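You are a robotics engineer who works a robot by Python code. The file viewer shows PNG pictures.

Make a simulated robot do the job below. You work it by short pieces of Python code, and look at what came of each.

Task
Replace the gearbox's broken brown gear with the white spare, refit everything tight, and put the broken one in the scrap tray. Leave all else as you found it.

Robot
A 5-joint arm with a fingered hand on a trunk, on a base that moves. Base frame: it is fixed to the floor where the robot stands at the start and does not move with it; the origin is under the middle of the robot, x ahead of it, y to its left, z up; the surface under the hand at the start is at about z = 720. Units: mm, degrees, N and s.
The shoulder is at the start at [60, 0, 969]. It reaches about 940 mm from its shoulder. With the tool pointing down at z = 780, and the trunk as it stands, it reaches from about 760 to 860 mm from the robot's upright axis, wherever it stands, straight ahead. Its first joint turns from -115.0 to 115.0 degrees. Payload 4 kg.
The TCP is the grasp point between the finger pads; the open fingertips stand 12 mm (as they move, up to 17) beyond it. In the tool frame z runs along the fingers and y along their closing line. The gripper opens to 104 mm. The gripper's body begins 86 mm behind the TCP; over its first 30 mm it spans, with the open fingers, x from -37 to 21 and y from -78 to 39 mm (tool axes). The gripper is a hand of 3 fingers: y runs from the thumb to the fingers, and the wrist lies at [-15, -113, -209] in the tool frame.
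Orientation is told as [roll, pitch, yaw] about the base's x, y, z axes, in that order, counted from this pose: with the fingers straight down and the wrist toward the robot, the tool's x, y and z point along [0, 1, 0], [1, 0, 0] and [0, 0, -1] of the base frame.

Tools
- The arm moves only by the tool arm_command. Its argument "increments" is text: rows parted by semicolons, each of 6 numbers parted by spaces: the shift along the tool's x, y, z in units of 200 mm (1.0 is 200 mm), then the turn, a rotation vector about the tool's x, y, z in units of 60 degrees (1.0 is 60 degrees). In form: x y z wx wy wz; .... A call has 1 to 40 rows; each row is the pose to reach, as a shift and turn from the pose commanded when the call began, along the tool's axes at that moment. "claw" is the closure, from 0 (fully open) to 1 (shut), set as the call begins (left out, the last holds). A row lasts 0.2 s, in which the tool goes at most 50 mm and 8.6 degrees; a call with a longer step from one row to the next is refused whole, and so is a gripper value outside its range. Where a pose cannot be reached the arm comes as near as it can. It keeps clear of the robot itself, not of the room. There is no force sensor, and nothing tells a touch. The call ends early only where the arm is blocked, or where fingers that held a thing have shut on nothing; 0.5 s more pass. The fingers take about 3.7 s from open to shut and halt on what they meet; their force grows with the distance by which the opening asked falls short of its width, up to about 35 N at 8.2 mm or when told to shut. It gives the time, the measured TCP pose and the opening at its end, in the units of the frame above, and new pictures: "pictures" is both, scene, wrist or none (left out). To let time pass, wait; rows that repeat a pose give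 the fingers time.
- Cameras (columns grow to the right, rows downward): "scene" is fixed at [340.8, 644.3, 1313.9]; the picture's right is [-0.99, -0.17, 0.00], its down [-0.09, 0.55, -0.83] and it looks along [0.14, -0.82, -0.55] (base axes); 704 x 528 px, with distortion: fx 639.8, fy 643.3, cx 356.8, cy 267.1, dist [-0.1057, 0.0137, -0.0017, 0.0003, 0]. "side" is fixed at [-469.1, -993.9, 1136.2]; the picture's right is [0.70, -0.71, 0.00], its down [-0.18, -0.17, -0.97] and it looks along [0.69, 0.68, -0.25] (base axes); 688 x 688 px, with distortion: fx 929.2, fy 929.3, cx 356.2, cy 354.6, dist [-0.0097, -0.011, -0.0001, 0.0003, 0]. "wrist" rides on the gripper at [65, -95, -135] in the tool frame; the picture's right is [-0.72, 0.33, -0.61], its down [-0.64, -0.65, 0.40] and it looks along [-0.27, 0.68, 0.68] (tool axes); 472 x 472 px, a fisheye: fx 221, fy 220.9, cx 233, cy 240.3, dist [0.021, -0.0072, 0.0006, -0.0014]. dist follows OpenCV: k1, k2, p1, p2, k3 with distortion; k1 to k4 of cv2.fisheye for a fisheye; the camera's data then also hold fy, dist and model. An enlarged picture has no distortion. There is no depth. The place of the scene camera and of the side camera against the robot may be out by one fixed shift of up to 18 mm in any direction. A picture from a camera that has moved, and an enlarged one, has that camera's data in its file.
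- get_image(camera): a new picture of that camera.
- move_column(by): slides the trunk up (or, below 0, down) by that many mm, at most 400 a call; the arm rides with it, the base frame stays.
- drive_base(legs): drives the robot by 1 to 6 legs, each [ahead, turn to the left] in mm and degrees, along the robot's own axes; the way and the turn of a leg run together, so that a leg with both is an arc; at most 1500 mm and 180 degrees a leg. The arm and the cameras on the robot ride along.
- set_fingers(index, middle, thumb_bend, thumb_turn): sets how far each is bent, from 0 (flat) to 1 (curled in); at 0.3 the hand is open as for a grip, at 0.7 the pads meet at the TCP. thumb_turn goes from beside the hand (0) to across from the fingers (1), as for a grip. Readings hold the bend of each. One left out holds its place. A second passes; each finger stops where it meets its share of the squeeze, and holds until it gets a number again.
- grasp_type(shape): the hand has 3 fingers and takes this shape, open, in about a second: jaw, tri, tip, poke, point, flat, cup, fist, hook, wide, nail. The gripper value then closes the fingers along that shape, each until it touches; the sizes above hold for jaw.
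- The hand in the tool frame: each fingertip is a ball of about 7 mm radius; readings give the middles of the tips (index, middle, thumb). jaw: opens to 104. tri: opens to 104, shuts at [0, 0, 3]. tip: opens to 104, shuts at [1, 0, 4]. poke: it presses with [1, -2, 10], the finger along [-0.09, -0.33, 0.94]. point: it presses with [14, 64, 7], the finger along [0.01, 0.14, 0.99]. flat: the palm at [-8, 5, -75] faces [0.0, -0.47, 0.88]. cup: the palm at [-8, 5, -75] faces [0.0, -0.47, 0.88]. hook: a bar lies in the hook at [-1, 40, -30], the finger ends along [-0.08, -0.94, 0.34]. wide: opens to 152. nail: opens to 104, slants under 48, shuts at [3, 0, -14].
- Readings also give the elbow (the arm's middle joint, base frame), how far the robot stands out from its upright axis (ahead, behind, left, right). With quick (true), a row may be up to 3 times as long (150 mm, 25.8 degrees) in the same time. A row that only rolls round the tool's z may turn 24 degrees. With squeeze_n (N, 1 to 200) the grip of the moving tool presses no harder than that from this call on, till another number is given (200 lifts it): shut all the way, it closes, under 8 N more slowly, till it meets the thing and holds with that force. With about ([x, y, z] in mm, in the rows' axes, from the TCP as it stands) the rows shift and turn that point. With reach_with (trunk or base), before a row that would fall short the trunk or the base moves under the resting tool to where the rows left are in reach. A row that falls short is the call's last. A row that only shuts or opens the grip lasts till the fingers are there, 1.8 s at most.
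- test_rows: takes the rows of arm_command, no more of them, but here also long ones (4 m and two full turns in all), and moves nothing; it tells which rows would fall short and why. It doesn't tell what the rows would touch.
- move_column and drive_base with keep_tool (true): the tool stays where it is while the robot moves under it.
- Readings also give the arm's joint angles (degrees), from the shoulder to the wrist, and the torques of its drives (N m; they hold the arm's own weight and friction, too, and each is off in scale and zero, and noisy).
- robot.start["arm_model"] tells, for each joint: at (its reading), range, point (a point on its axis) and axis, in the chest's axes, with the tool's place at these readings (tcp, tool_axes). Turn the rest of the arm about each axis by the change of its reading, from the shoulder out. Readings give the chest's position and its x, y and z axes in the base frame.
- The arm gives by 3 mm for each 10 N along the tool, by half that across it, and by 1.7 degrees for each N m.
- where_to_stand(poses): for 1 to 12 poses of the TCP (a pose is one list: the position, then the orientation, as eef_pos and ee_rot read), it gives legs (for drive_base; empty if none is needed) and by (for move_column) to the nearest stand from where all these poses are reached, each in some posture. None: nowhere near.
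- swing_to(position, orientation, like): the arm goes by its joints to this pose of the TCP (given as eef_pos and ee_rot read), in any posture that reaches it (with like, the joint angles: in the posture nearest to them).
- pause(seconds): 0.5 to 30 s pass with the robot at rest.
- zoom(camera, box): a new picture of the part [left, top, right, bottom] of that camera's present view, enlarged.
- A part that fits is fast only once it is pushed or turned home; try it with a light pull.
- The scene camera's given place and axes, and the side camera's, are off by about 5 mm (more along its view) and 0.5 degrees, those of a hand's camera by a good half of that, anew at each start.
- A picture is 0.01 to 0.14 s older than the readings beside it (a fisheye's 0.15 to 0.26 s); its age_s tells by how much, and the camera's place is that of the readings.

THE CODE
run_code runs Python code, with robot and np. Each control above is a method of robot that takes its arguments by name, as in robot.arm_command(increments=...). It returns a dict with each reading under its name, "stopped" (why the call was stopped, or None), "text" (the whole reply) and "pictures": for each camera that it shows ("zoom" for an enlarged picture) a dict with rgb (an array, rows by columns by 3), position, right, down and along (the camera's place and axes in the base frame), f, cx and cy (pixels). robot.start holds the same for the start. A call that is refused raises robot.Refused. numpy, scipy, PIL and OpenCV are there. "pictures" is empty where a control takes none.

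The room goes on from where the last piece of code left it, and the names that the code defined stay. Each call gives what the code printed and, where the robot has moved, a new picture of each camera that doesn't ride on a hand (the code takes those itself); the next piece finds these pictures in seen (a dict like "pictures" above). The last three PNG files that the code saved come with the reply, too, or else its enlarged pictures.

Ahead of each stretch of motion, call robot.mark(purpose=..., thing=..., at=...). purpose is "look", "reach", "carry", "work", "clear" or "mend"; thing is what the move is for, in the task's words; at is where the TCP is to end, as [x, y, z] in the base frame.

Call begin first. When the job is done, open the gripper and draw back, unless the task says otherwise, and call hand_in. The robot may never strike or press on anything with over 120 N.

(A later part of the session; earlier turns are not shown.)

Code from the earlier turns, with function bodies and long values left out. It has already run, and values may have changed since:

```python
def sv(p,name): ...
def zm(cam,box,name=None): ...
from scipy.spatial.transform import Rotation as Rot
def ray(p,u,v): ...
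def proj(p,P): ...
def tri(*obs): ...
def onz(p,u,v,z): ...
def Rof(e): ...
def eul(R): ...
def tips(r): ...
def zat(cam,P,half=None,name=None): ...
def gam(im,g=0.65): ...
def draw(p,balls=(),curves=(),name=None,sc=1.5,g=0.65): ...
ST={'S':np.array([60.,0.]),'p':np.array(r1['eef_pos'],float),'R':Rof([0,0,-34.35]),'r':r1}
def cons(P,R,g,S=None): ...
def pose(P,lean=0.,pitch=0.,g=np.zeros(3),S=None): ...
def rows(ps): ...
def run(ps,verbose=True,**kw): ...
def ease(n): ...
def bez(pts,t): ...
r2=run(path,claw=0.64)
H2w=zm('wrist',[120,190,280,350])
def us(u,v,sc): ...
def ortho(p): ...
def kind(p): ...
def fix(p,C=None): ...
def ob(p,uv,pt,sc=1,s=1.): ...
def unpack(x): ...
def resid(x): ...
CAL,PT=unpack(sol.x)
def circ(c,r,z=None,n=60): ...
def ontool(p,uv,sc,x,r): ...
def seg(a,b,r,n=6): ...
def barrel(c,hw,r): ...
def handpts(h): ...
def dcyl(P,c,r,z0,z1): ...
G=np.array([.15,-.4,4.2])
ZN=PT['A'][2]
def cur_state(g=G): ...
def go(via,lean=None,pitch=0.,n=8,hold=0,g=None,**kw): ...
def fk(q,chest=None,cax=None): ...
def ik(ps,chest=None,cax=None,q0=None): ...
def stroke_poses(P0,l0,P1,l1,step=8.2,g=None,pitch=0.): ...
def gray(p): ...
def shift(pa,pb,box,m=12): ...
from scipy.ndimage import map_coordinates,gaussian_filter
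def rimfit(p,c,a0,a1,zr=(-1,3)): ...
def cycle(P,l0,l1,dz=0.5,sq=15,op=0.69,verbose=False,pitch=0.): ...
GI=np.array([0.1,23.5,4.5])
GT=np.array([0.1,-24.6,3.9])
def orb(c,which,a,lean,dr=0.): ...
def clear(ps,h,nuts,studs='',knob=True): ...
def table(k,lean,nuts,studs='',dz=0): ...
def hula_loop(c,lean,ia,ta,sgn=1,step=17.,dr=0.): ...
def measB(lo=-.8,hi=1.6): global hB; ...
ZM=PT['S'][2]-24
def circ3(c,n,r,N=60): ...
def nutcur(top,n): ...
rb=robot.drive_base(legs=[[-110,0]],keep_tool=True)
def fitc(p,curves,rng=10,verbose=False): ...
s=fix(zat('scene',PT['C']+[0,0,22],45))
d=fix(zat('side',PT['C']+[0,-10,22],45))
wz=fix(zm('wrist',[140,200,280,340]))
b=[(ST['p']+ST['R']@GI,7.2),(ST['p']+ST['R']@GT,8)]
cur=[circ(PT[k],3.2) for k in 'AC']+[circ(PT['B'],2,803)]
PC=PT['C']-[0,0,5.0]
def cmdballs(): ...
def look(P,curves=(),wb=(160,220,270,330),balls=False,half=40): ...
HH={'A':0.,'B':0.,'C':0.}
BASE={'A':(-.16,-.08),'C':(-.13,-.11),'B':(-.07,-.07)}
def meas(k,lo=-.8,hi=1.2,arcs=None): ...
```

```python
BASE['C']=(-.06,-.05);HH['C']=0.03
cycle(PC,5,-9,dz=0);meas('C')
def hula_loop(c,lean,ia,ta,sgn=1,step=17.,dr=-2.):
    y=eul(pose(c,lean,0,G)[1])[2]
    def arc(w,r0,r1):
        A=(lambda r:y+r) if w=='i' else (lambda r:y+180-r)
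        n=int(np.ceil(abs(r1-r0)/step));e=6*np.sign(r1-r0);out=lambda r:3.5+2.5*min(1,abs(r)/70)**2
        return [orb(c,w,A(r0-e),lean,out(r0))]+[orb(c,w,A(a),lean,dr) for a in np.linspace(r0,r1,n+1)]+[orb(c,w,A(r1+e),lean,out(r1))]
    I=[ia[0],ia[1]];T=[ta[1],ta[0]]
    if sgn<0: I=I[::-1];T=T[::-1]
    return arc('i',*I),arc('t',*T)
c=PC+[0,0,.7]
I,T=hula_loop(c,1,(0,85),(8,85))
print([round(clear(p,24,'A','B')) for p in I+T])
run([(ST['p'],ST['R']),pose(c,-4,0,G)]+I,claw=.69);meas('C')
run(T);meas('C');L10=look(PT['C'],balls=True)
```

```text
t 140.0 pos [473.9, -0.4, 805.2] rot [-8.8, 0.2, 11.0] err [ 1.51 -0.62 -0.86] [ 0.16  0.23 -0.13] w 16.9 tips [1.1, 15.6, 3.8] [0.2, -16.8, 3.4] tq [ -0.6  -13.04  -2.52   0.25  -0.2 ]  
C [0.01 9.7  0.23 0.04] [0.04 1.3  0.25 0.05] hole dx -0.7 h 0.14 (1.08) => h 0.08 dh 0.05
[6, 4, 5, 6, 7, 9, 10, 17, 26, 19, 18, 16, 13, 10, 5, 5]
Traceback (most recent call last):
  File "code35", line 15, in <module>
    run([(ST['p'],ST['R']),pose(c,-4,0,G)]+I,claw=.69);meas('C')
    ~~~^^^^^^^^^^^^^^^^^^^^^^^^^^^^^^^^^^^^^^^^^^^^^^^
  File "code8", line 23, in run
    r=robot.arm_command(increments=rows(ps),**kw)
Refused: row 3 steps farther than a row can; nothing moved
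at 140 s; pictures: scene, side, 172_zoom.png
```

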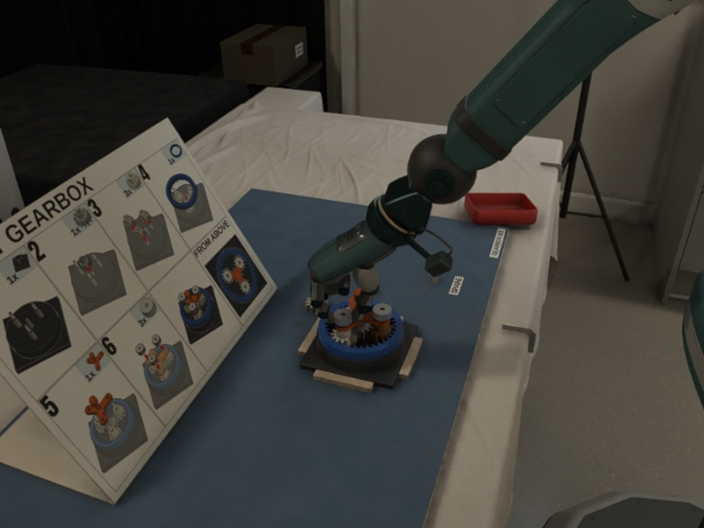

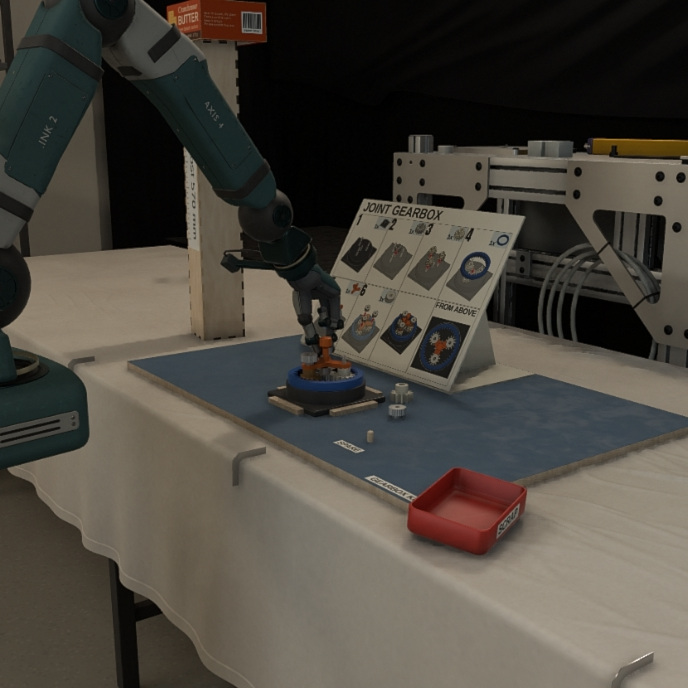

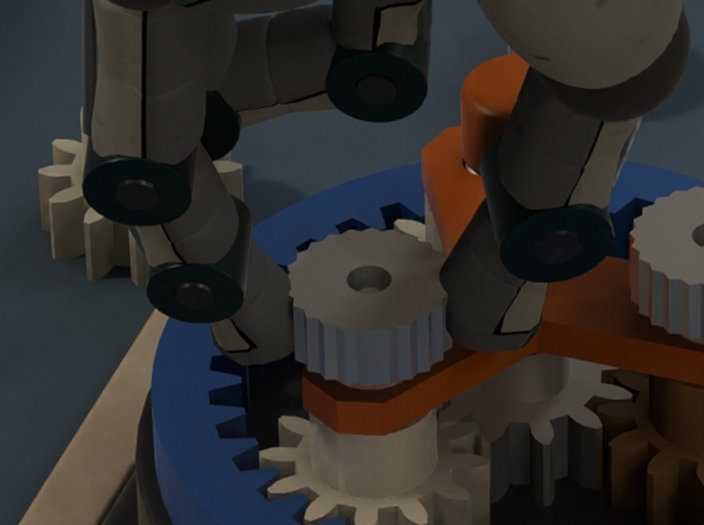

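```python
def split(ps):
    out=[];a=(ST['p'],ST['R'])
    for b in ps:
        w=Rot.from_matrix(a[1].T@b[1]).as_rotvec();n=int(max(1,np.ceil(np.degrees(np.linalg.norm(w))/8.45),np.ceil(np.linalg.norm(b[0]-a[0])/49.5)))
        out+=[(a[0]+(b[0]-a[0])*t/n,a[1]@Rot.from_rotvec(w*t/n).as_matrix()) for t in range(1,n)]+[b];a=b
    return out
run(split([(ST['p'],ST['R'])]+I),claw=.69);meas('C')
run(split(T));meas('C');L10=look(PT['C'],balls=True)
```

```text
t 143.3 pos [448.1, 23.6, 809.1] rot [1.2, 0.2, -0.8] err [-1.38  0.63  2.01] [ 0.2   0.2  -0.25] w 30.8 tips [-0.5, 20.2, 4.0] [0.1, -23.9, 2.7] tq [ -0.17 -13.49  -3.91  -0.49  -0.15]  
C [0.21 1.8  0.24 0.04] [0.24 8.   0.3  0.13] hole dx -0.0 h 0.36 (0.93) => h 0.27 dh 0.19
t 145.4 pos [476.3, -1.1, 807.4] rot [1.1, 0.1, -3.4] err [ 1.19 -1.2   0.91] [ 0.11  0.09 -0.32] w 34.1 tips [-0.3, 22.5, 3.8] [-2.4, -24.0, 2.9] tq [  0.25 -13.65  -4.26  -0.58  -0.16]  
C [0.31 7.7  0.23 0.05] [ 0.32 14.7   0.28  0.03] hole dx -0.6 h 0.42 (1.13) => h 0.37 dh 0.10
at 145 s; pictures: scene, side, a.png, b.png, c.png
```

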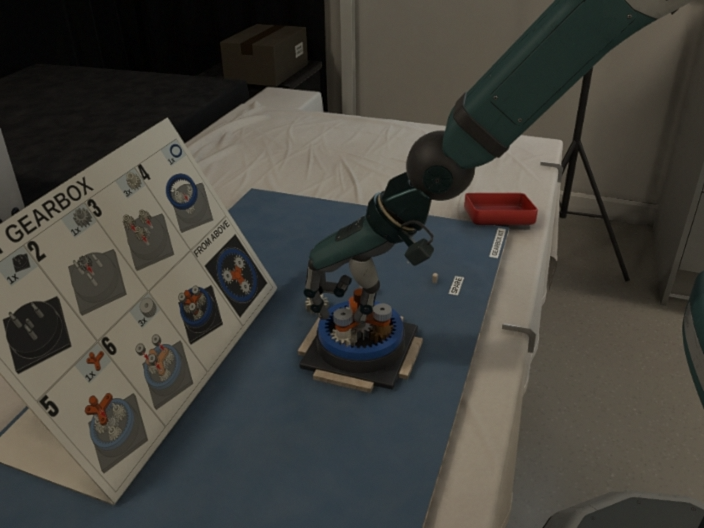

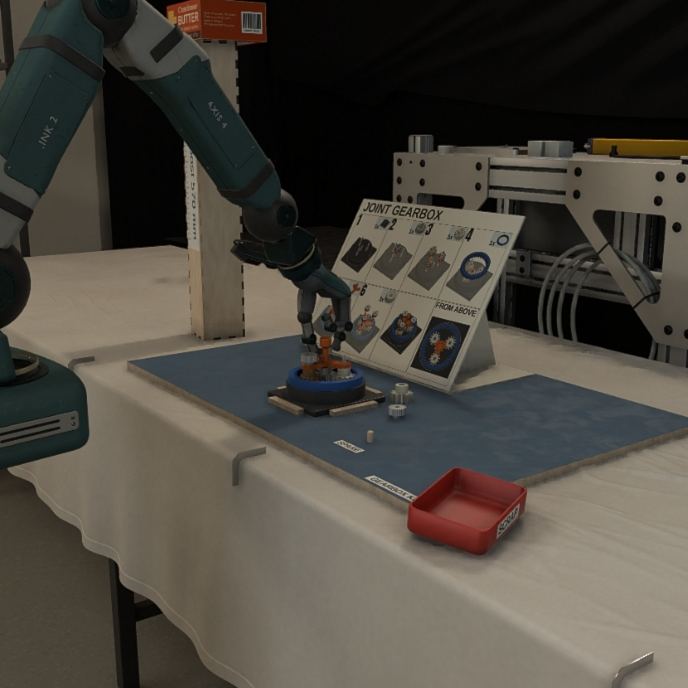

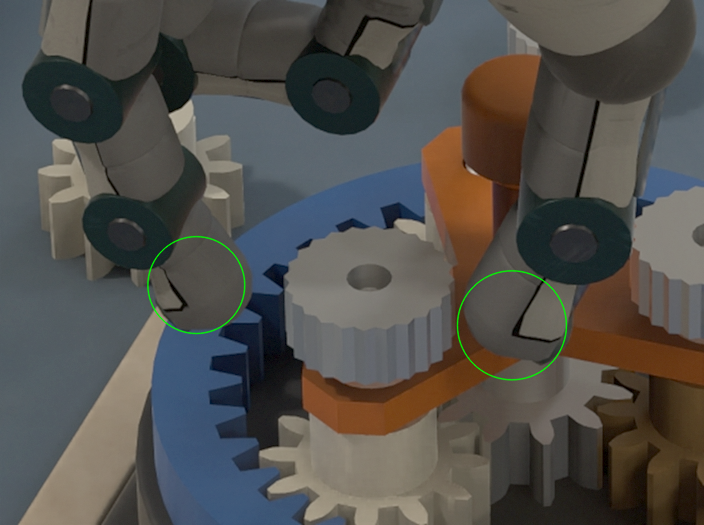

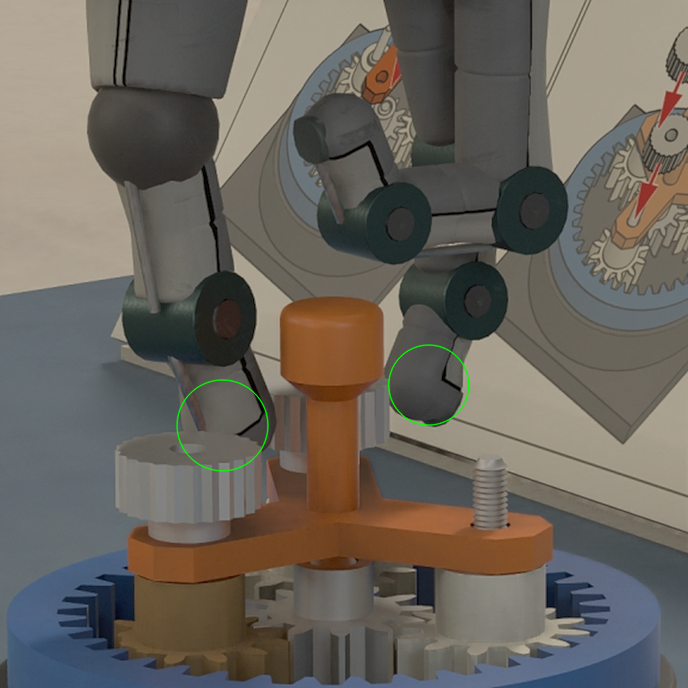

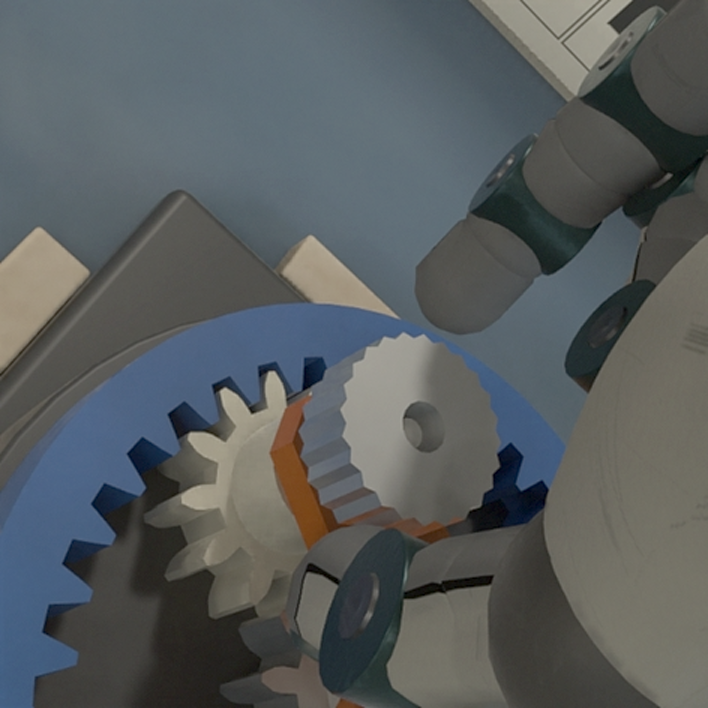

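```python
def spin(k,P,n,lean,ia,ta,sgn=1,dr=-2.,step=17.,pre=[],**kw):
    ps=list(pre)
    for j in range(n):
        I,T=hula_loop(P+[0,0,HH[k]+sgn*.3*j+.3],lean,ia,ta,sgn,step,dr)
        first_i=(sgn>0)==(abs(ia[0])<abs(ia[1]))
        ps+=(I+T) if first_i else (T+I)
    r=run(split(ps),**kw)
    if r['stopped']: raise RuntimeError(r['stopped'])
    return meas(k,*((-.5,.5*n+.7) if sgn>0 else (-.5*n-.7,.5)))
spin('C',PC,2,1,(0,85),(8,85),dr=-2)
spin('C',PC,2,1,(0,85),(8,85),dr=-4)
spin('C',PC,1,1,(0,100),(8,100),dr=-3)
L10=look(PT['C'],balls=True)
```

```text
t 152.3 pos [476.5, 0.2, 807.1] rot [1.0, 0.1, -3.1] err [1.39 0.1  0.34] [ 0.01  0.1  -0.02] w 33.4 tips [-0.3, 22.5, 3.8] [-2.4, -24.0, 2.9] tq [  0.25 -14.26  -4.04  -0.45  -0.23]  
C [0.85 8.6  0.26 0.05] [0.89 0.7  0.27 0.03] hole dx -0.5 h 1.00 (1.23) => h 0.93 dh 0.56
t 159.2 pos [473.7, 1.0, 808.2] rot [1.2, -0.1, -3.3] err [-1.41  0.9   0.88] [ 0.19 -0.11 -0.22] w 32.7 tips [-0.3, 22.5, 3.8] [-3.6, -24.1, 3.4] tq [  0.63 -14.21  -4.29  -0.47  -0.26]  
C [1.61 2.5  0.26 0.04] [1.65 9.7  0.25 0.03] hole dx -0.2 h 1.73 (1.23) => h 1.69 dh 0.76
t 163.5 pos [475.5, -0.6, 807.6] rot [1.1, 0.0, -3.3] err [ 0.39 -0.7  -0.17] [ 0.1  -0.01 -0.22] w 32.6 tips [-0.3, 22.5, 3.8] [-2.7, -23.8, 3.2] tq [  0.37 -14.16  -4.41  -0.5   -0.23]  
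C [2.06 6.5  0.25 0.04] [ 2.1  14.3   0.26  0.03] hole dx -0.1 h 2.19 (1.27) => h 2.14 dh 0.45
at 163 s; pictures: scene, side, a.png, b.png, c.png
```

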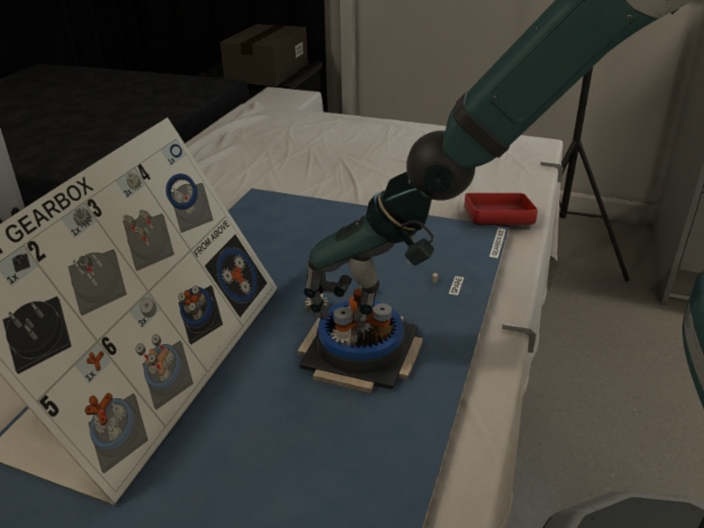

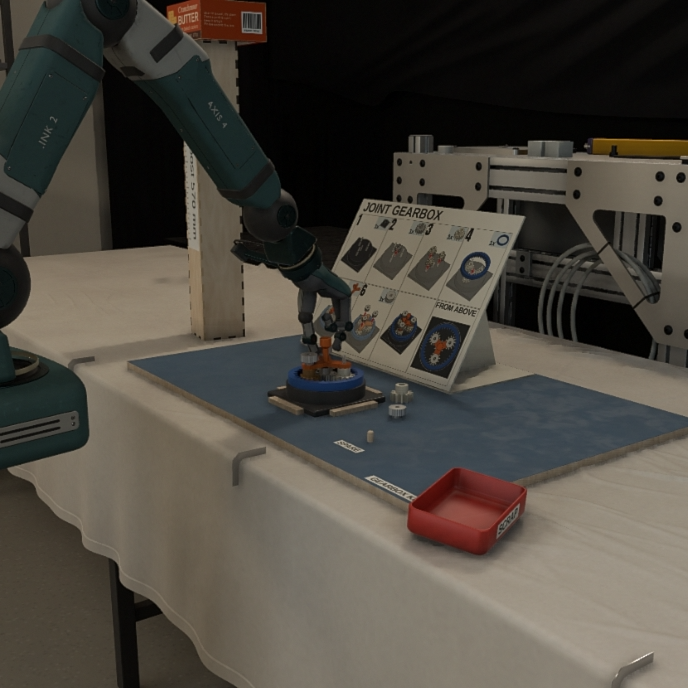

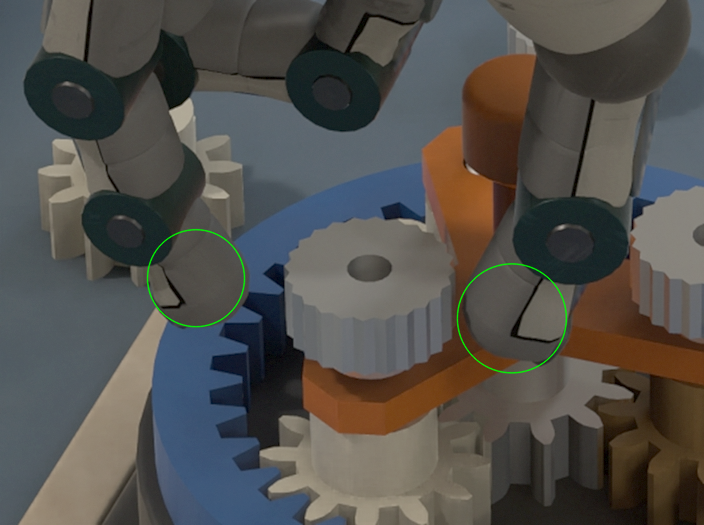

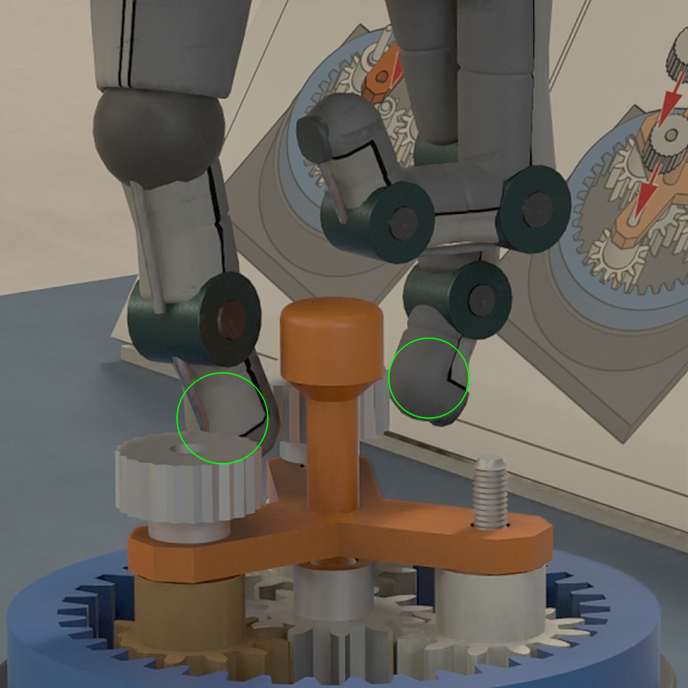

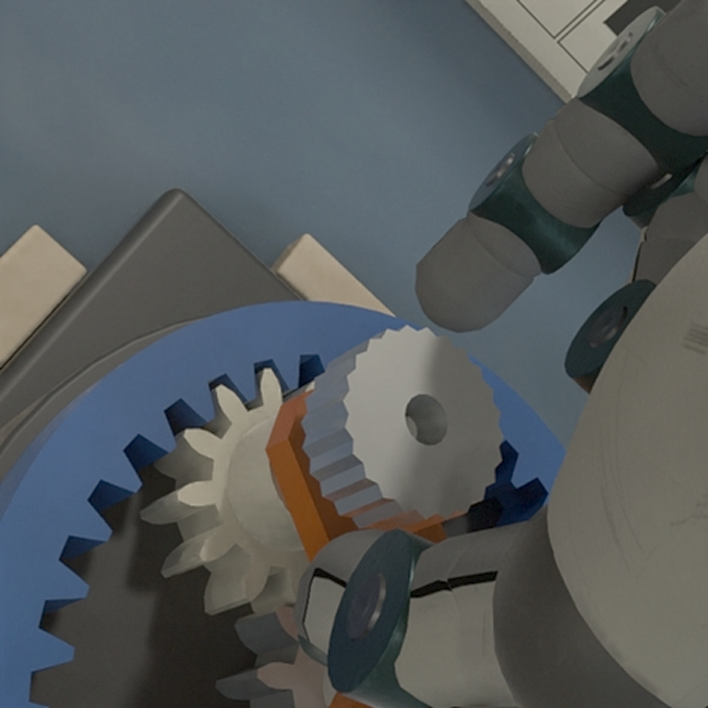

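```python
spin('C',PC,1,1,(0,100),(8,100),dr=-3)
rem=2.93-HH['C'];amax=float(np.clip(85+(rem-.33)/.008,50,100));print(amax)
spin('C',PC,1,1,(0,amax),(8,amax),dr=-3)
P=PC+[0,0,HH['C']]
if HH['C']<3.0:
    run(split([pose(P,6,0,G)]))
    run([(ST['p'],ST['R'])]+stroke_poses(P,6,P+[0,0,1.2],-9,step=7),claw=1,squeeze_n=15);meas('C',hi=3)
L10=look(PT['C'])
```

```text
t 167.8 pos [475.9, 1.2, 806.8] rot [1.1, 0.2, -3.1] err [ 0.79  1.1  -1.42] [ 0.11  0.19 -0.02] w 33.5 tips [-0.3, 22.5, 3.8] [-2.7, -23.8, 3.2] tq [  0.15 -14.36  -4.18  -0.54  -0.16]  
C [ 2.49 10.3   0.23  0.07] [2.5  3.1  0.26 0.03] hole dx 0.1 h 2.58 (1.29) => h 2.55 dh 0.41
91.25000000000004
t 171.9 pos [474.1, -0.1, 808.9] rot [1.0, -0.1, -3.0] err [-1.01 -0.2   0.26] [-0.01 -0.1   0.08] w 34.7 tips [-0.3, 22.5, 3.8] [-2.7, -23.8, 3.2] tq [  0.48 -14.52  -4.42  -0.54  -0.21]  
C [2.88 1.4  0.26 0.03] [2.89 9.4  0.27 0.03] hole dx 0.2 h 2.98 (1.29) => h 2.94 dh 0.39
t 172.7 pos [472.1, -1.8, 810.1] rot [6.2, -0.1, -10.4] err [-0.29 -0.79  1.11] [ 0.18 -0.13 -0.09] w 34.7 tips [-0.3, 22.5, 3.8] [-0.3, -23.8, 3.0] tq [  0.3  -13.68  -4.22  -0.53  -0.19]  
t 175.0 pos [472.7, 0.2, 809.2] rot [-8.9, 0.2, 11.1] err [ 0.31 -0.02 -1.  ] [ 0.06  0.22 -0.03] w 19.3 tips [0.2, 15.7, 4.6] [0.6, -16.3, 3.5] tq [ -0.27 -14.69  -4.35  -0.46  -0.15]  
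C [2.94 6.7  0.23 0.03] [ 2.96 14.7   0.26  0.03] hole dx 0.3 h 3.03 (1.31) => h 3.00 dh 0.06
at 175 s; pictures: scene, side, a.png, b.png, c.png
```

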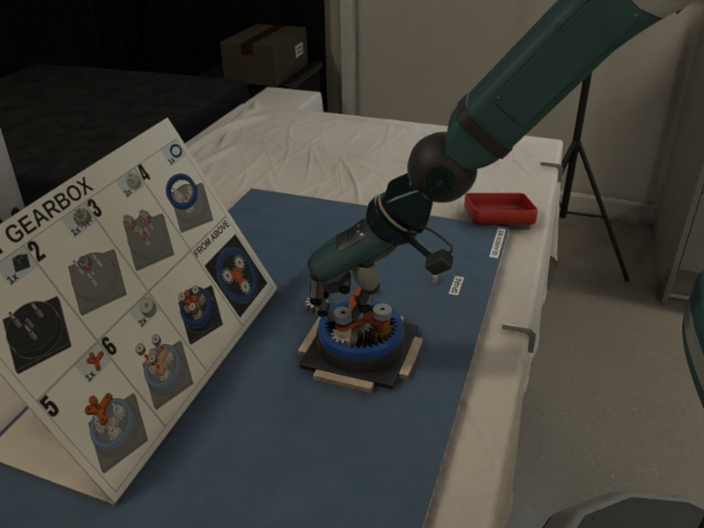

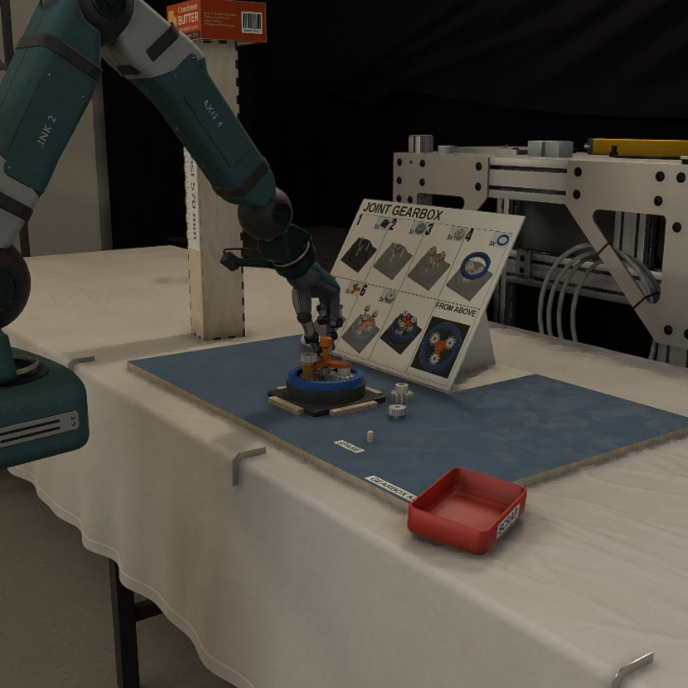

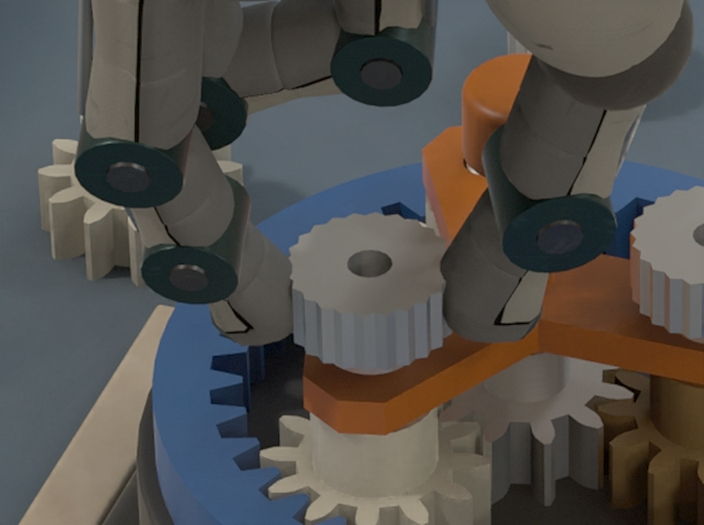

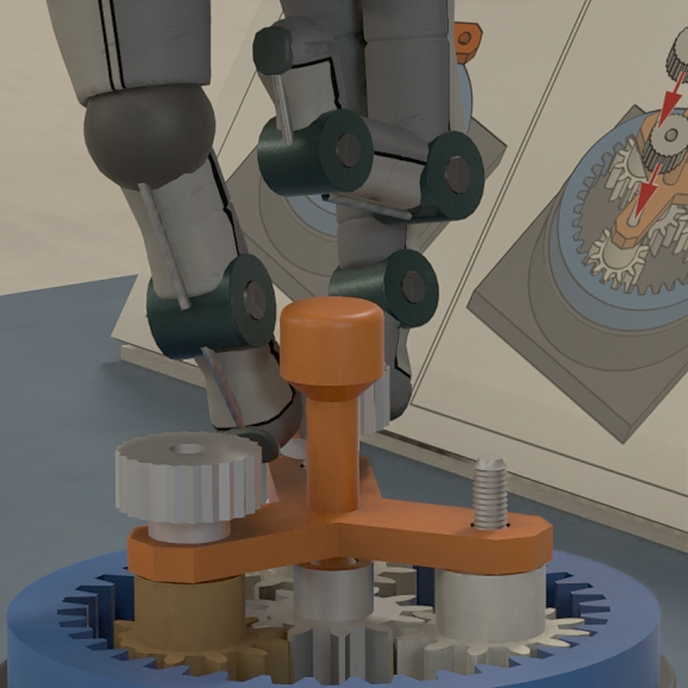

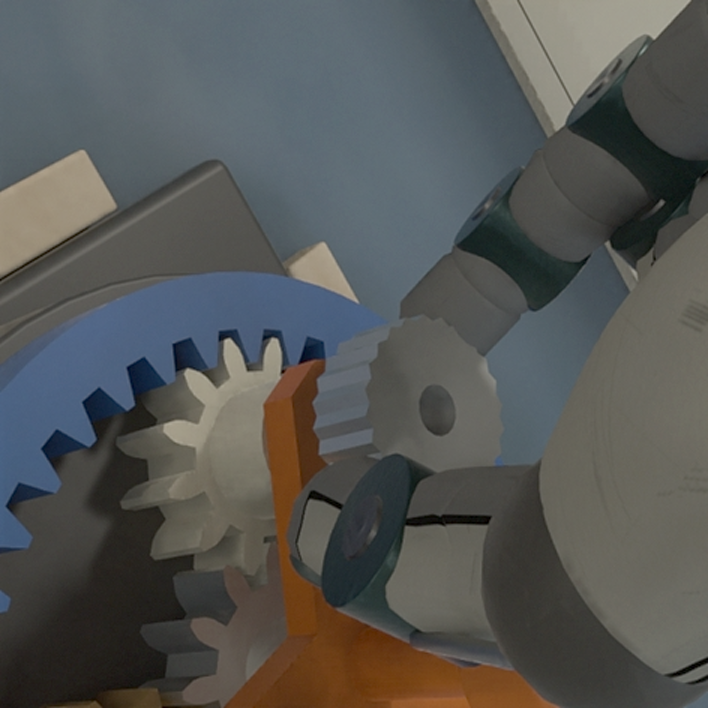

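```python
for i in range(3):
    cycle(PC+[0,0,HH['C']],6,-9,dz=1.8);dh=meas('C',hi=3)
    if abs(dh-.06)>.08: break
L10=look(PT['C'])
```

```text
t 179.4 pos [473.4, -0.7, 809.6] rot [-8.9, 0.0, 11.0] err [ 1.01 -0.92 -1.26] [ 0.1   0.02 -0.13] w 20.6 tips [-0.3, 15.8, 3.8] [-0.2, -16.8, 3.3] tq [ -0.95 -16.65  -5.47  -1.15  -0.09]  
C [3.01 0.9  0.26 0.05] [3.02 8.8  0.26 0.03] hole dx 0.3 h 3.12 (1.31) => h 3.07 dh 0.06
t 183.8 pos [472.4, 1.1, 812.4] rot [-8.9, 0.0, 11.1] err [0.01 0.88 1.47] [ 0.1   0.02 -0.03] w 19.8 tips [1.2, 15.7, 4.7] [0.9, -18.2, 3.5] tq [  0.35 -13.95  -4.77  -0.57  -0.17]  
C [5.67 4.9  0.19 0.09] [2.67 9.1  0.28 0.06] hole dx -2.5 h 4.72 (0.93) => h 3.71 dh 0.64
at 184 s; pictures: scene, side, a.png, b.png, c.png
```

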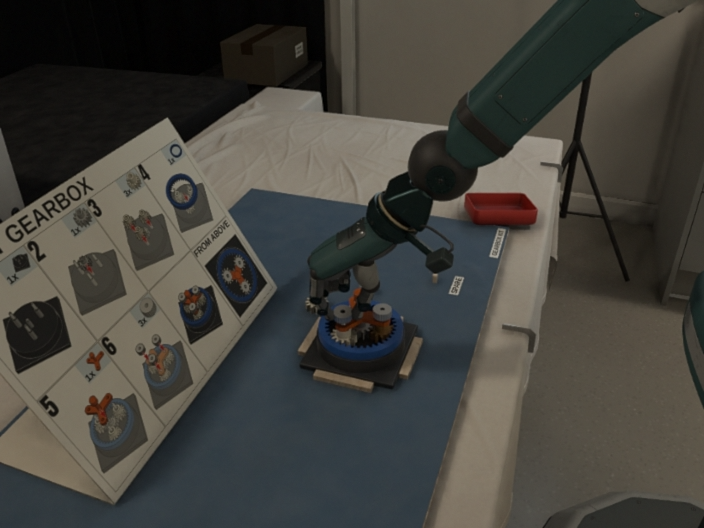

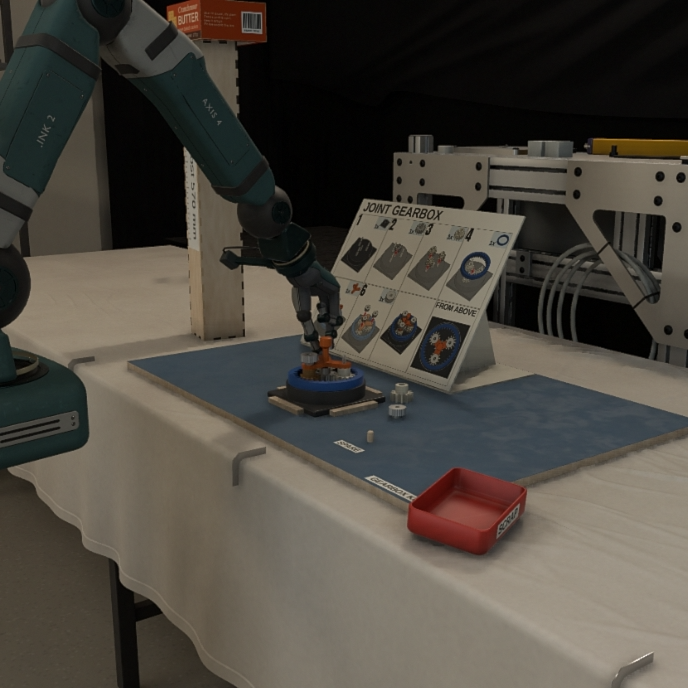

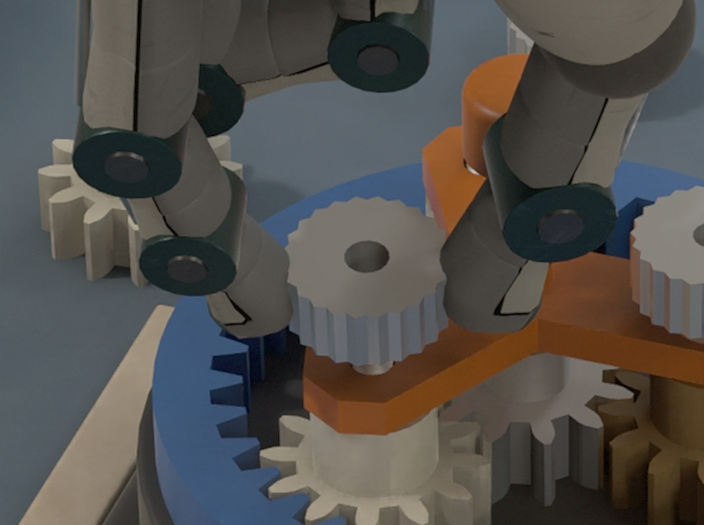

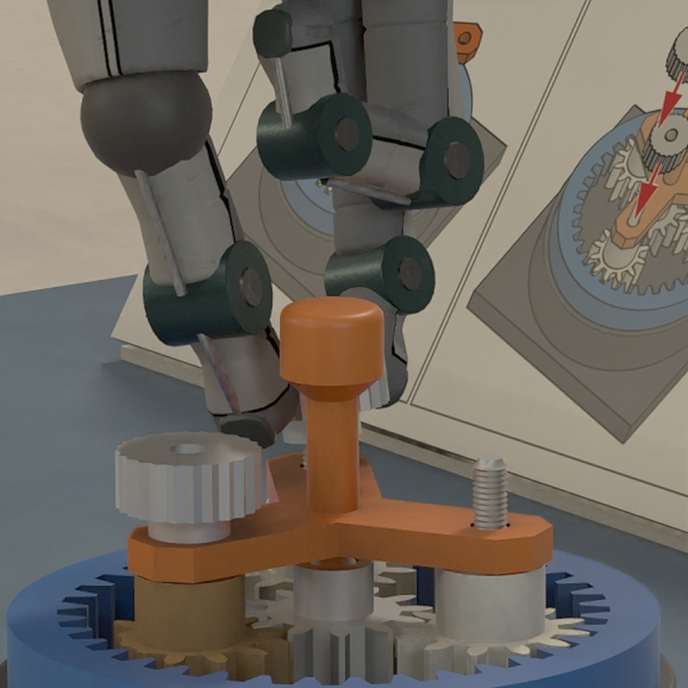

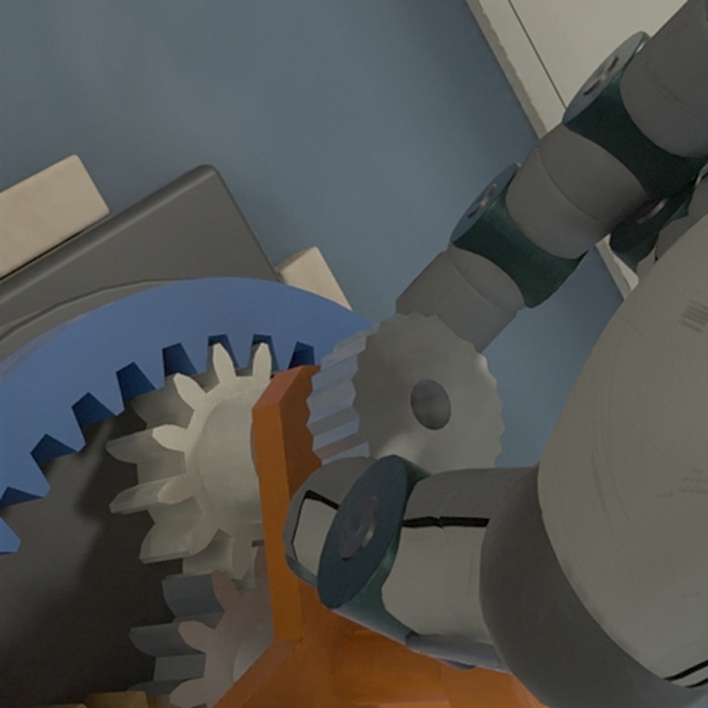

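```python
spotC=np.array([492.,108.,ZM+10])
robot.mark(purpose='carry',thing='gearbox nut (far left)',at=(spotC+[0,0,4]).tolist())
P0,l0,_=cur_state()
P1=P0+[0,0,3.];P2=P0+[0,0,14.]
ps=[pose(P0+(P1-P0)*t,l0+(5-l0)*t,0,G) for t in (1/3,2/3,1)]+[pose(P0+[0,0,8.],5,0,G),pose(P2,5,0,G)]
ps+=[pose(bez([P2,P2+[0,10,20],spotC+[0,5,95],spotC+[0,0,5]],t),5,0,G) for t in np.sin(np.arange(1,11)/10*np.pi/2)]
run(split(ps))
def edgescore(p):
    im=np.sqrt(np.asarray(p['rgb']).astype(float));out={}
    for sg in (3,1.2): out[sg]=(gaussian_filter(im,(sg,sg,0),order=(0,1,0)),gaussian_filter(im,(sg,sg,0),order=(1,0,0)))
    def f(curves,sg):
        gx,gy=out[sg];tot=0;U=[];N=[]
        for C in curves:
            uv=proj(p,C);t=np.gradient(uv,axis=0);t/=np.linalg.norm(t,axis=1)[:,None]+1e-9;U.append(uv);N.append(np.c_[t[:,1],-t[:,0]])
        U=np.vstack(U);N=np.vstack(N)
        for k in range(3):
            g=map_coordinates(gx[...,k],[U[:,1],U[:,0]],order=1)*N[:,0]+map_coordinates(gy[...,k],[U[:,1],U[:,0]],order=1)*N[:,1];tot=tot+g*g
        return (tot**.25).mean()
    return f
top=cur_state()[0]+[0,0,5]
L11=look(spotC,nutcur(top,np.array([0,0,1.])))
```

```text
t 187.1 pos [490.4, 106.8, 752.3] rot [5.0, -0.1, 2.4] err [-2.02 -0.7   2.09] [ 0.  -0.1 -0.1] w 19.8 tips [1.2, 15.7, 4.7] [0.9, -18.2, 3.5] tq [  0.7  -16.9   -3.36  -0.69  -0.2 ]
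at 187 s; pictures: scene, side, a.png, b.png, c.png
```

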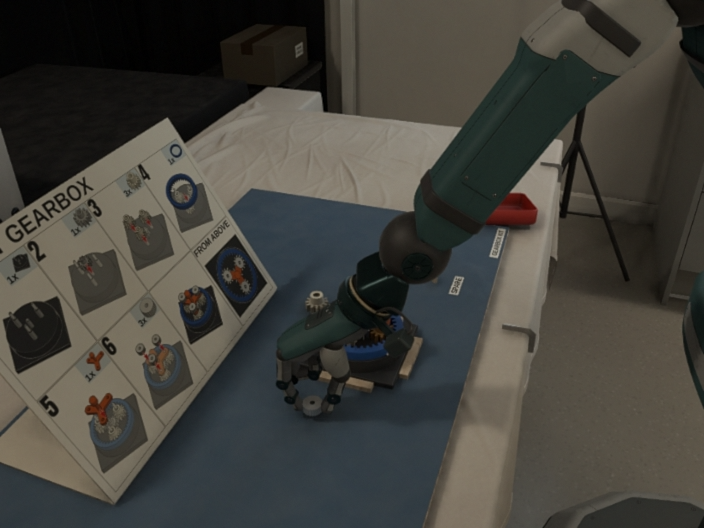

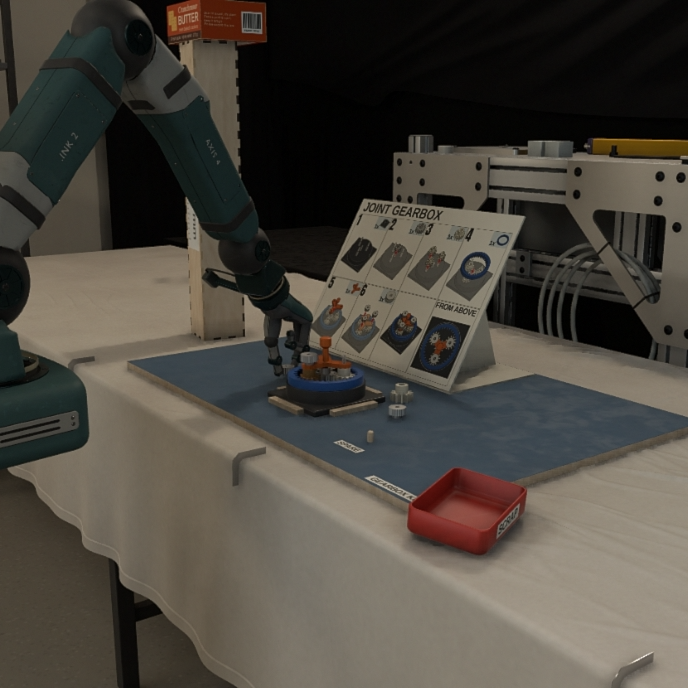

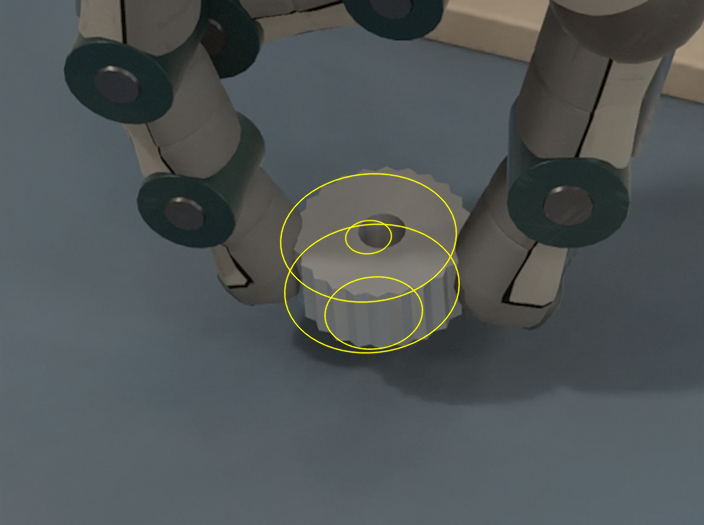

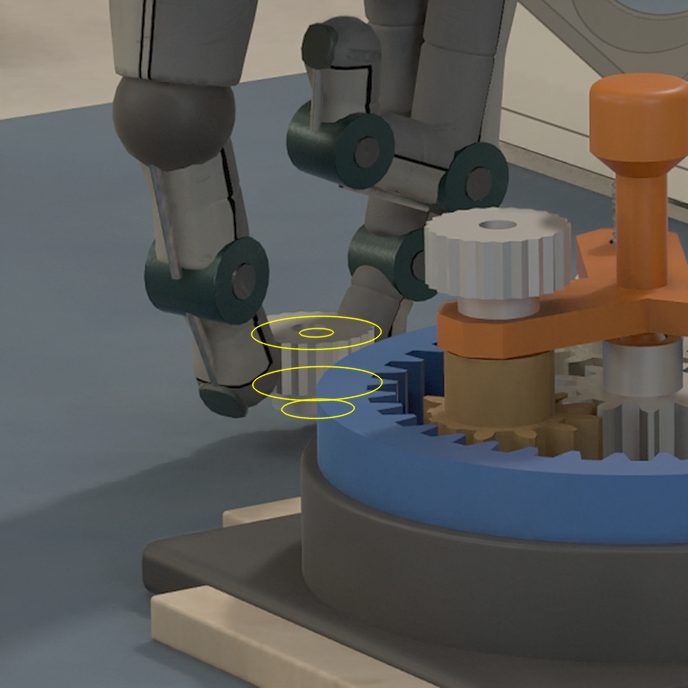

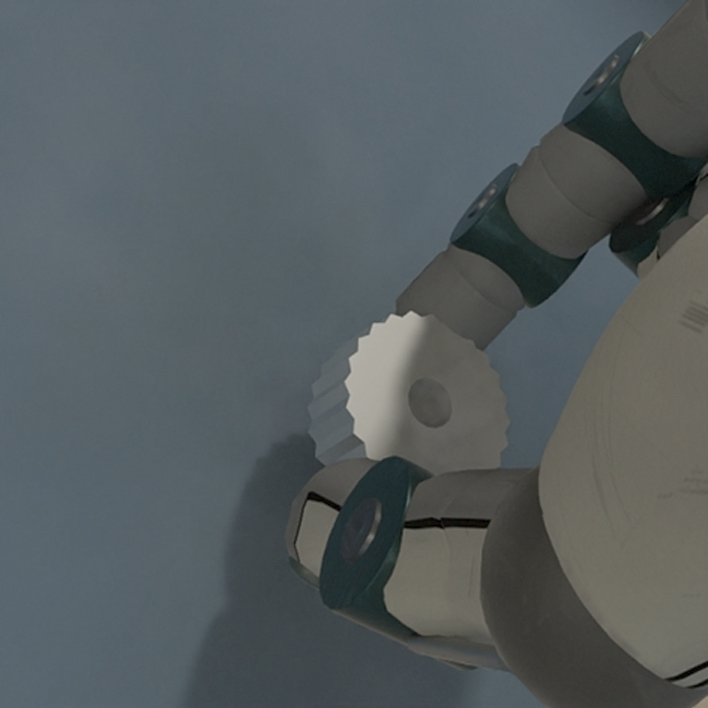

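```python
run([pose(spotC+[0,0,1.5],5,0,G),pose(spotC+[0,0,-.5],5,0,G)])
robot.mark(purpose='clear',thing='gearbox nut (far left)',at=(spotC+[0,0,30]).tolist())
run([(ST['p'],ST['R'])],claw=.69)
PA=PT['A']-[0,0,4.8]
robot.mark(purpose='reach',thing='gearbox nut (near)',at=pose(PA,-23,0,G)[0].tolist())
P0,l0,_=cur_state()
ps=[pose(bez([P0,P0+[0,0,70],P0+[-20,-20,140],PA+[0,15,70],PA+[0,0,35],PA],t),l0+(-23-l0)*np.clip((t-.05)/.7,0,1),0,G) for t in ease(16)]
print([round(clear(p,24,'A','BC')) for p in ps])
run(split(ps))
meas('A')
L12=look(PT['A'],balls=True)
sC=fix(zat('scene',spotC,40));o,_=fitc(sC,[circ(spotC,3.2,ZM+15),circ(spotC,12.2,ZM+15)],25);nutC_top=onz(sC,*(proj(sC,spotC+[0,0,5])[0]+o),ZM+15);print(nutC_top,_)
```

```text
t 187.9 pos [492.9, 107.2, 744.1] rot [5.0, -0.1, 2.4] err [ 0.48 -0.3  -0.61] [ 0.  -0.1 -0.1] w 19.8 tips [1.2, 15.7, 4.7] [0.9, -18.2, 3.5] tq [  0.14 -16.14  -3.81  -0.71  -0.23]  
t 189.2 pos [492.8, 107.1, 744.2] rot [5.0, -0.1, 2.4] err [ 0.38 -0.4  -0.51] [ 0.  -0.1 -0.1] w 32.5 tips [0.8, 23.1, 4.0] [0.1, -24.0, 2.9] tq [  0.08 -16.67  -3.67  -0.6   -0.19]  
[82, 82, 81, 81, 79, 72, 65, 51, 41, 30, 16, 6, 3, 2, 3, 3]
t 192.7 pos [423.4, -18.0, 805.5] rot [-22.8, 0.1, 26.1] err [ 0.06 -0.42 -0.51] [ 0.14  0.18 -0.15] w 32.6 tips [0.8, 23.1, 4.0] [0.1, -24.0, 2.9] tq [  0.16 -11.51  -3.44  -0.66  -0.14]  
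A [0.04 5.3  0.25 0.05] [ 0.08 14.6   0.25  0.04] hole dx 1.3 h 0.13 (1.35) => h 0.18 dh 0.18
[491.72 107.86 746.03] 1.084148378555614
at 193 s; pictures: scene, side, a.png, b.png, c.png
```

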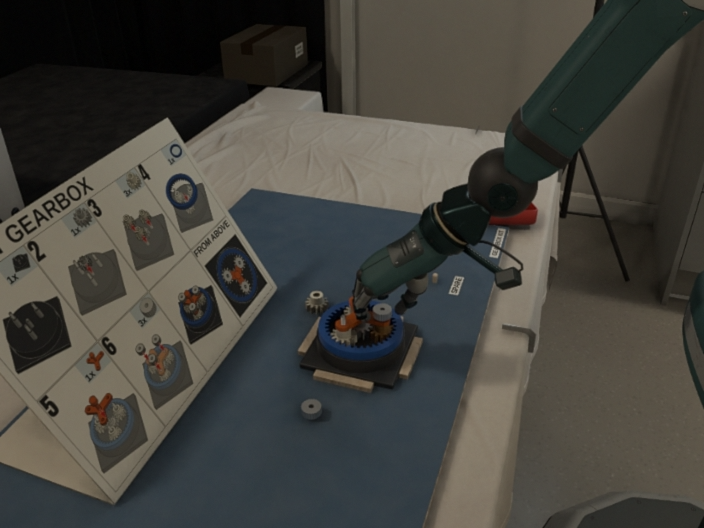

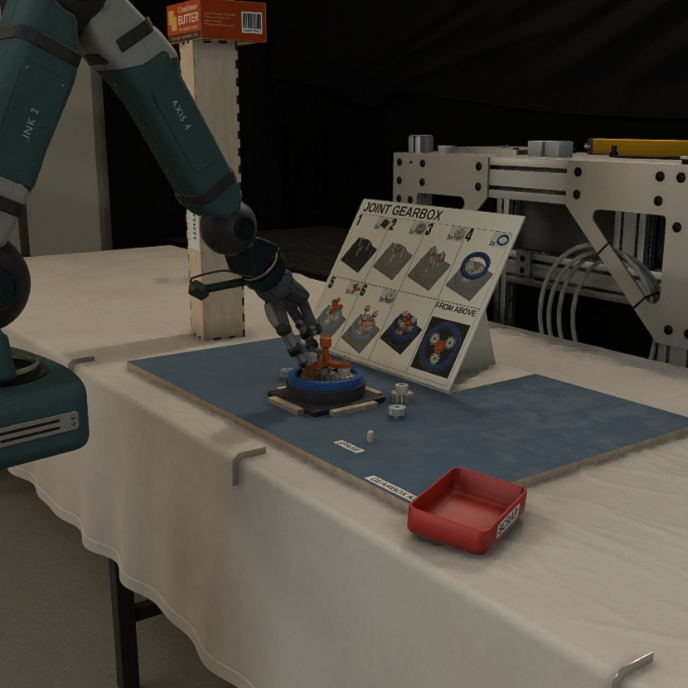

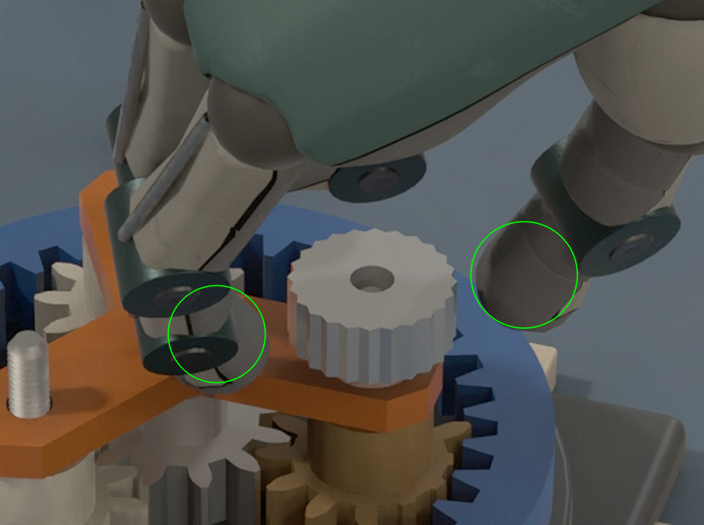

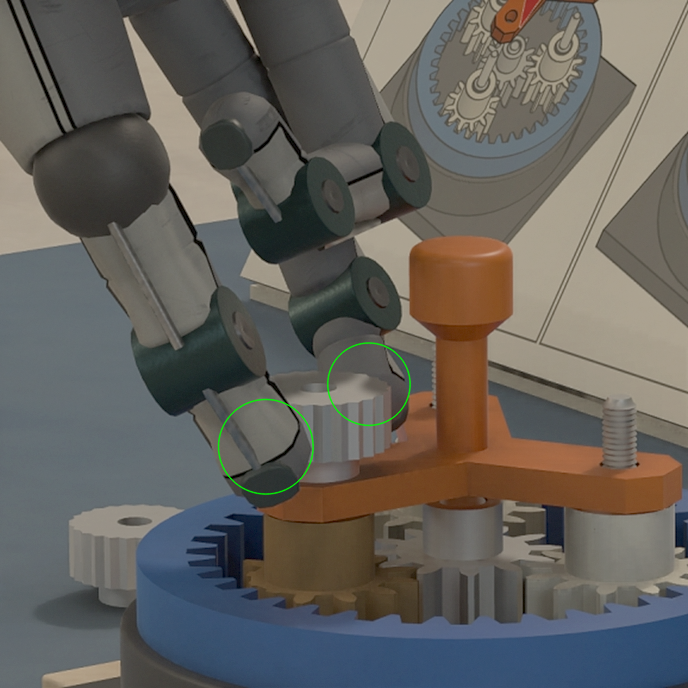

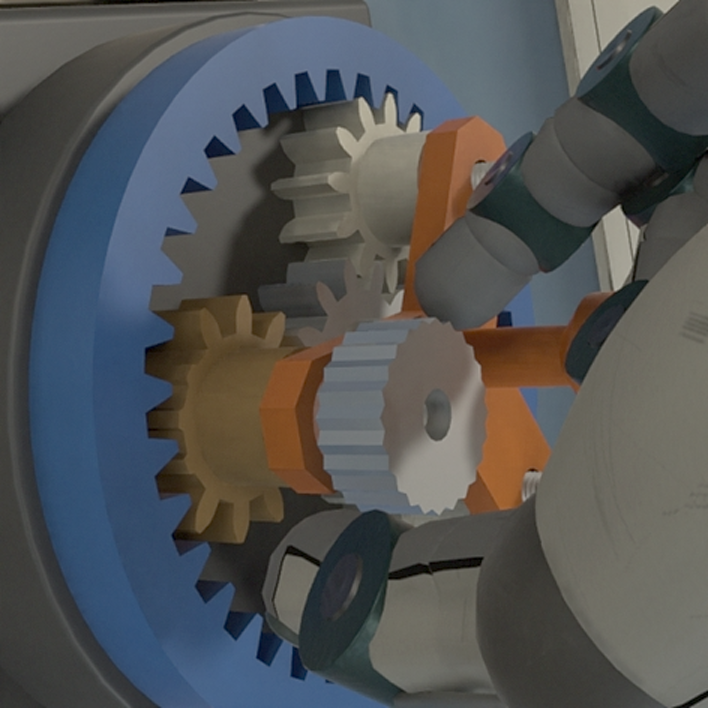

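```python
BASE['A']=(.04,.08);HH['A']=0
PA=PT['A']+[0,-.3,-4.5]
robot.mark(purpose='work',thing='gearbox nut (near)',at=ST['p'].tolist())
run([(ST['p'],ST['R'])]+stroke_poses(PA,-23,PA,-45,step=7),claw=1,squeeze_n=18);meas('A')
cycle(PA,-22,-45,dz=0,sq=18);meas('A')
I,T=hula_loop(PA,-28,(-8,100),(-8,100),dr=-3)
print([round(clear(p,24,'','BC')) for p in I+T])
L12=look(PT['A'])
```

```text
t 195.2 pos [421.8, -18.1, 805.0] rot [-44.7, -0.4, 43.7] err [-0.15 -1.03 -0.46] [ 0.49 -0.08 -0.13] w 19.0 tips [2.2, 15.9, 4.0] [0.0, -16.9, 3.1] tq [ -1.61 -10.99  -1.28  -0.17  -0.07]  
A [0.07 7.5  0.52 0.37] [ 0.1  14.2   0.13  0.44] hole dx 13.0 h 0.63 (0.80) => h 0.63 dh 0.63
t 199.4 pos [423.2, -17.4, 805.5] rot [-44.9, -0.1, 43.7] err [ 1.25 -0.33  0.04] [ 0.14 -0.   -0.13] w 19.5 tips [0.0, 16.3, 3.9] [1.2, -18.1, 1.7] tq [  0.46 -11.03  -1.81  -0.81  -0.25]  
A [ 0.69 10.5   0.6   0.33] [0.87 9.2  0.39 0.26] hole dx 13.0 h 0.04 (1.02) => h 0.04 dh -0.60
[3, 6, 10, 13, 15, 18, 20, 22, 23, 32, 26, 16, 17, 16, 16, 14, 13, 11, 8, 2]
at 199 s; pictures: scene, side, a.png, b.png, c.png
```

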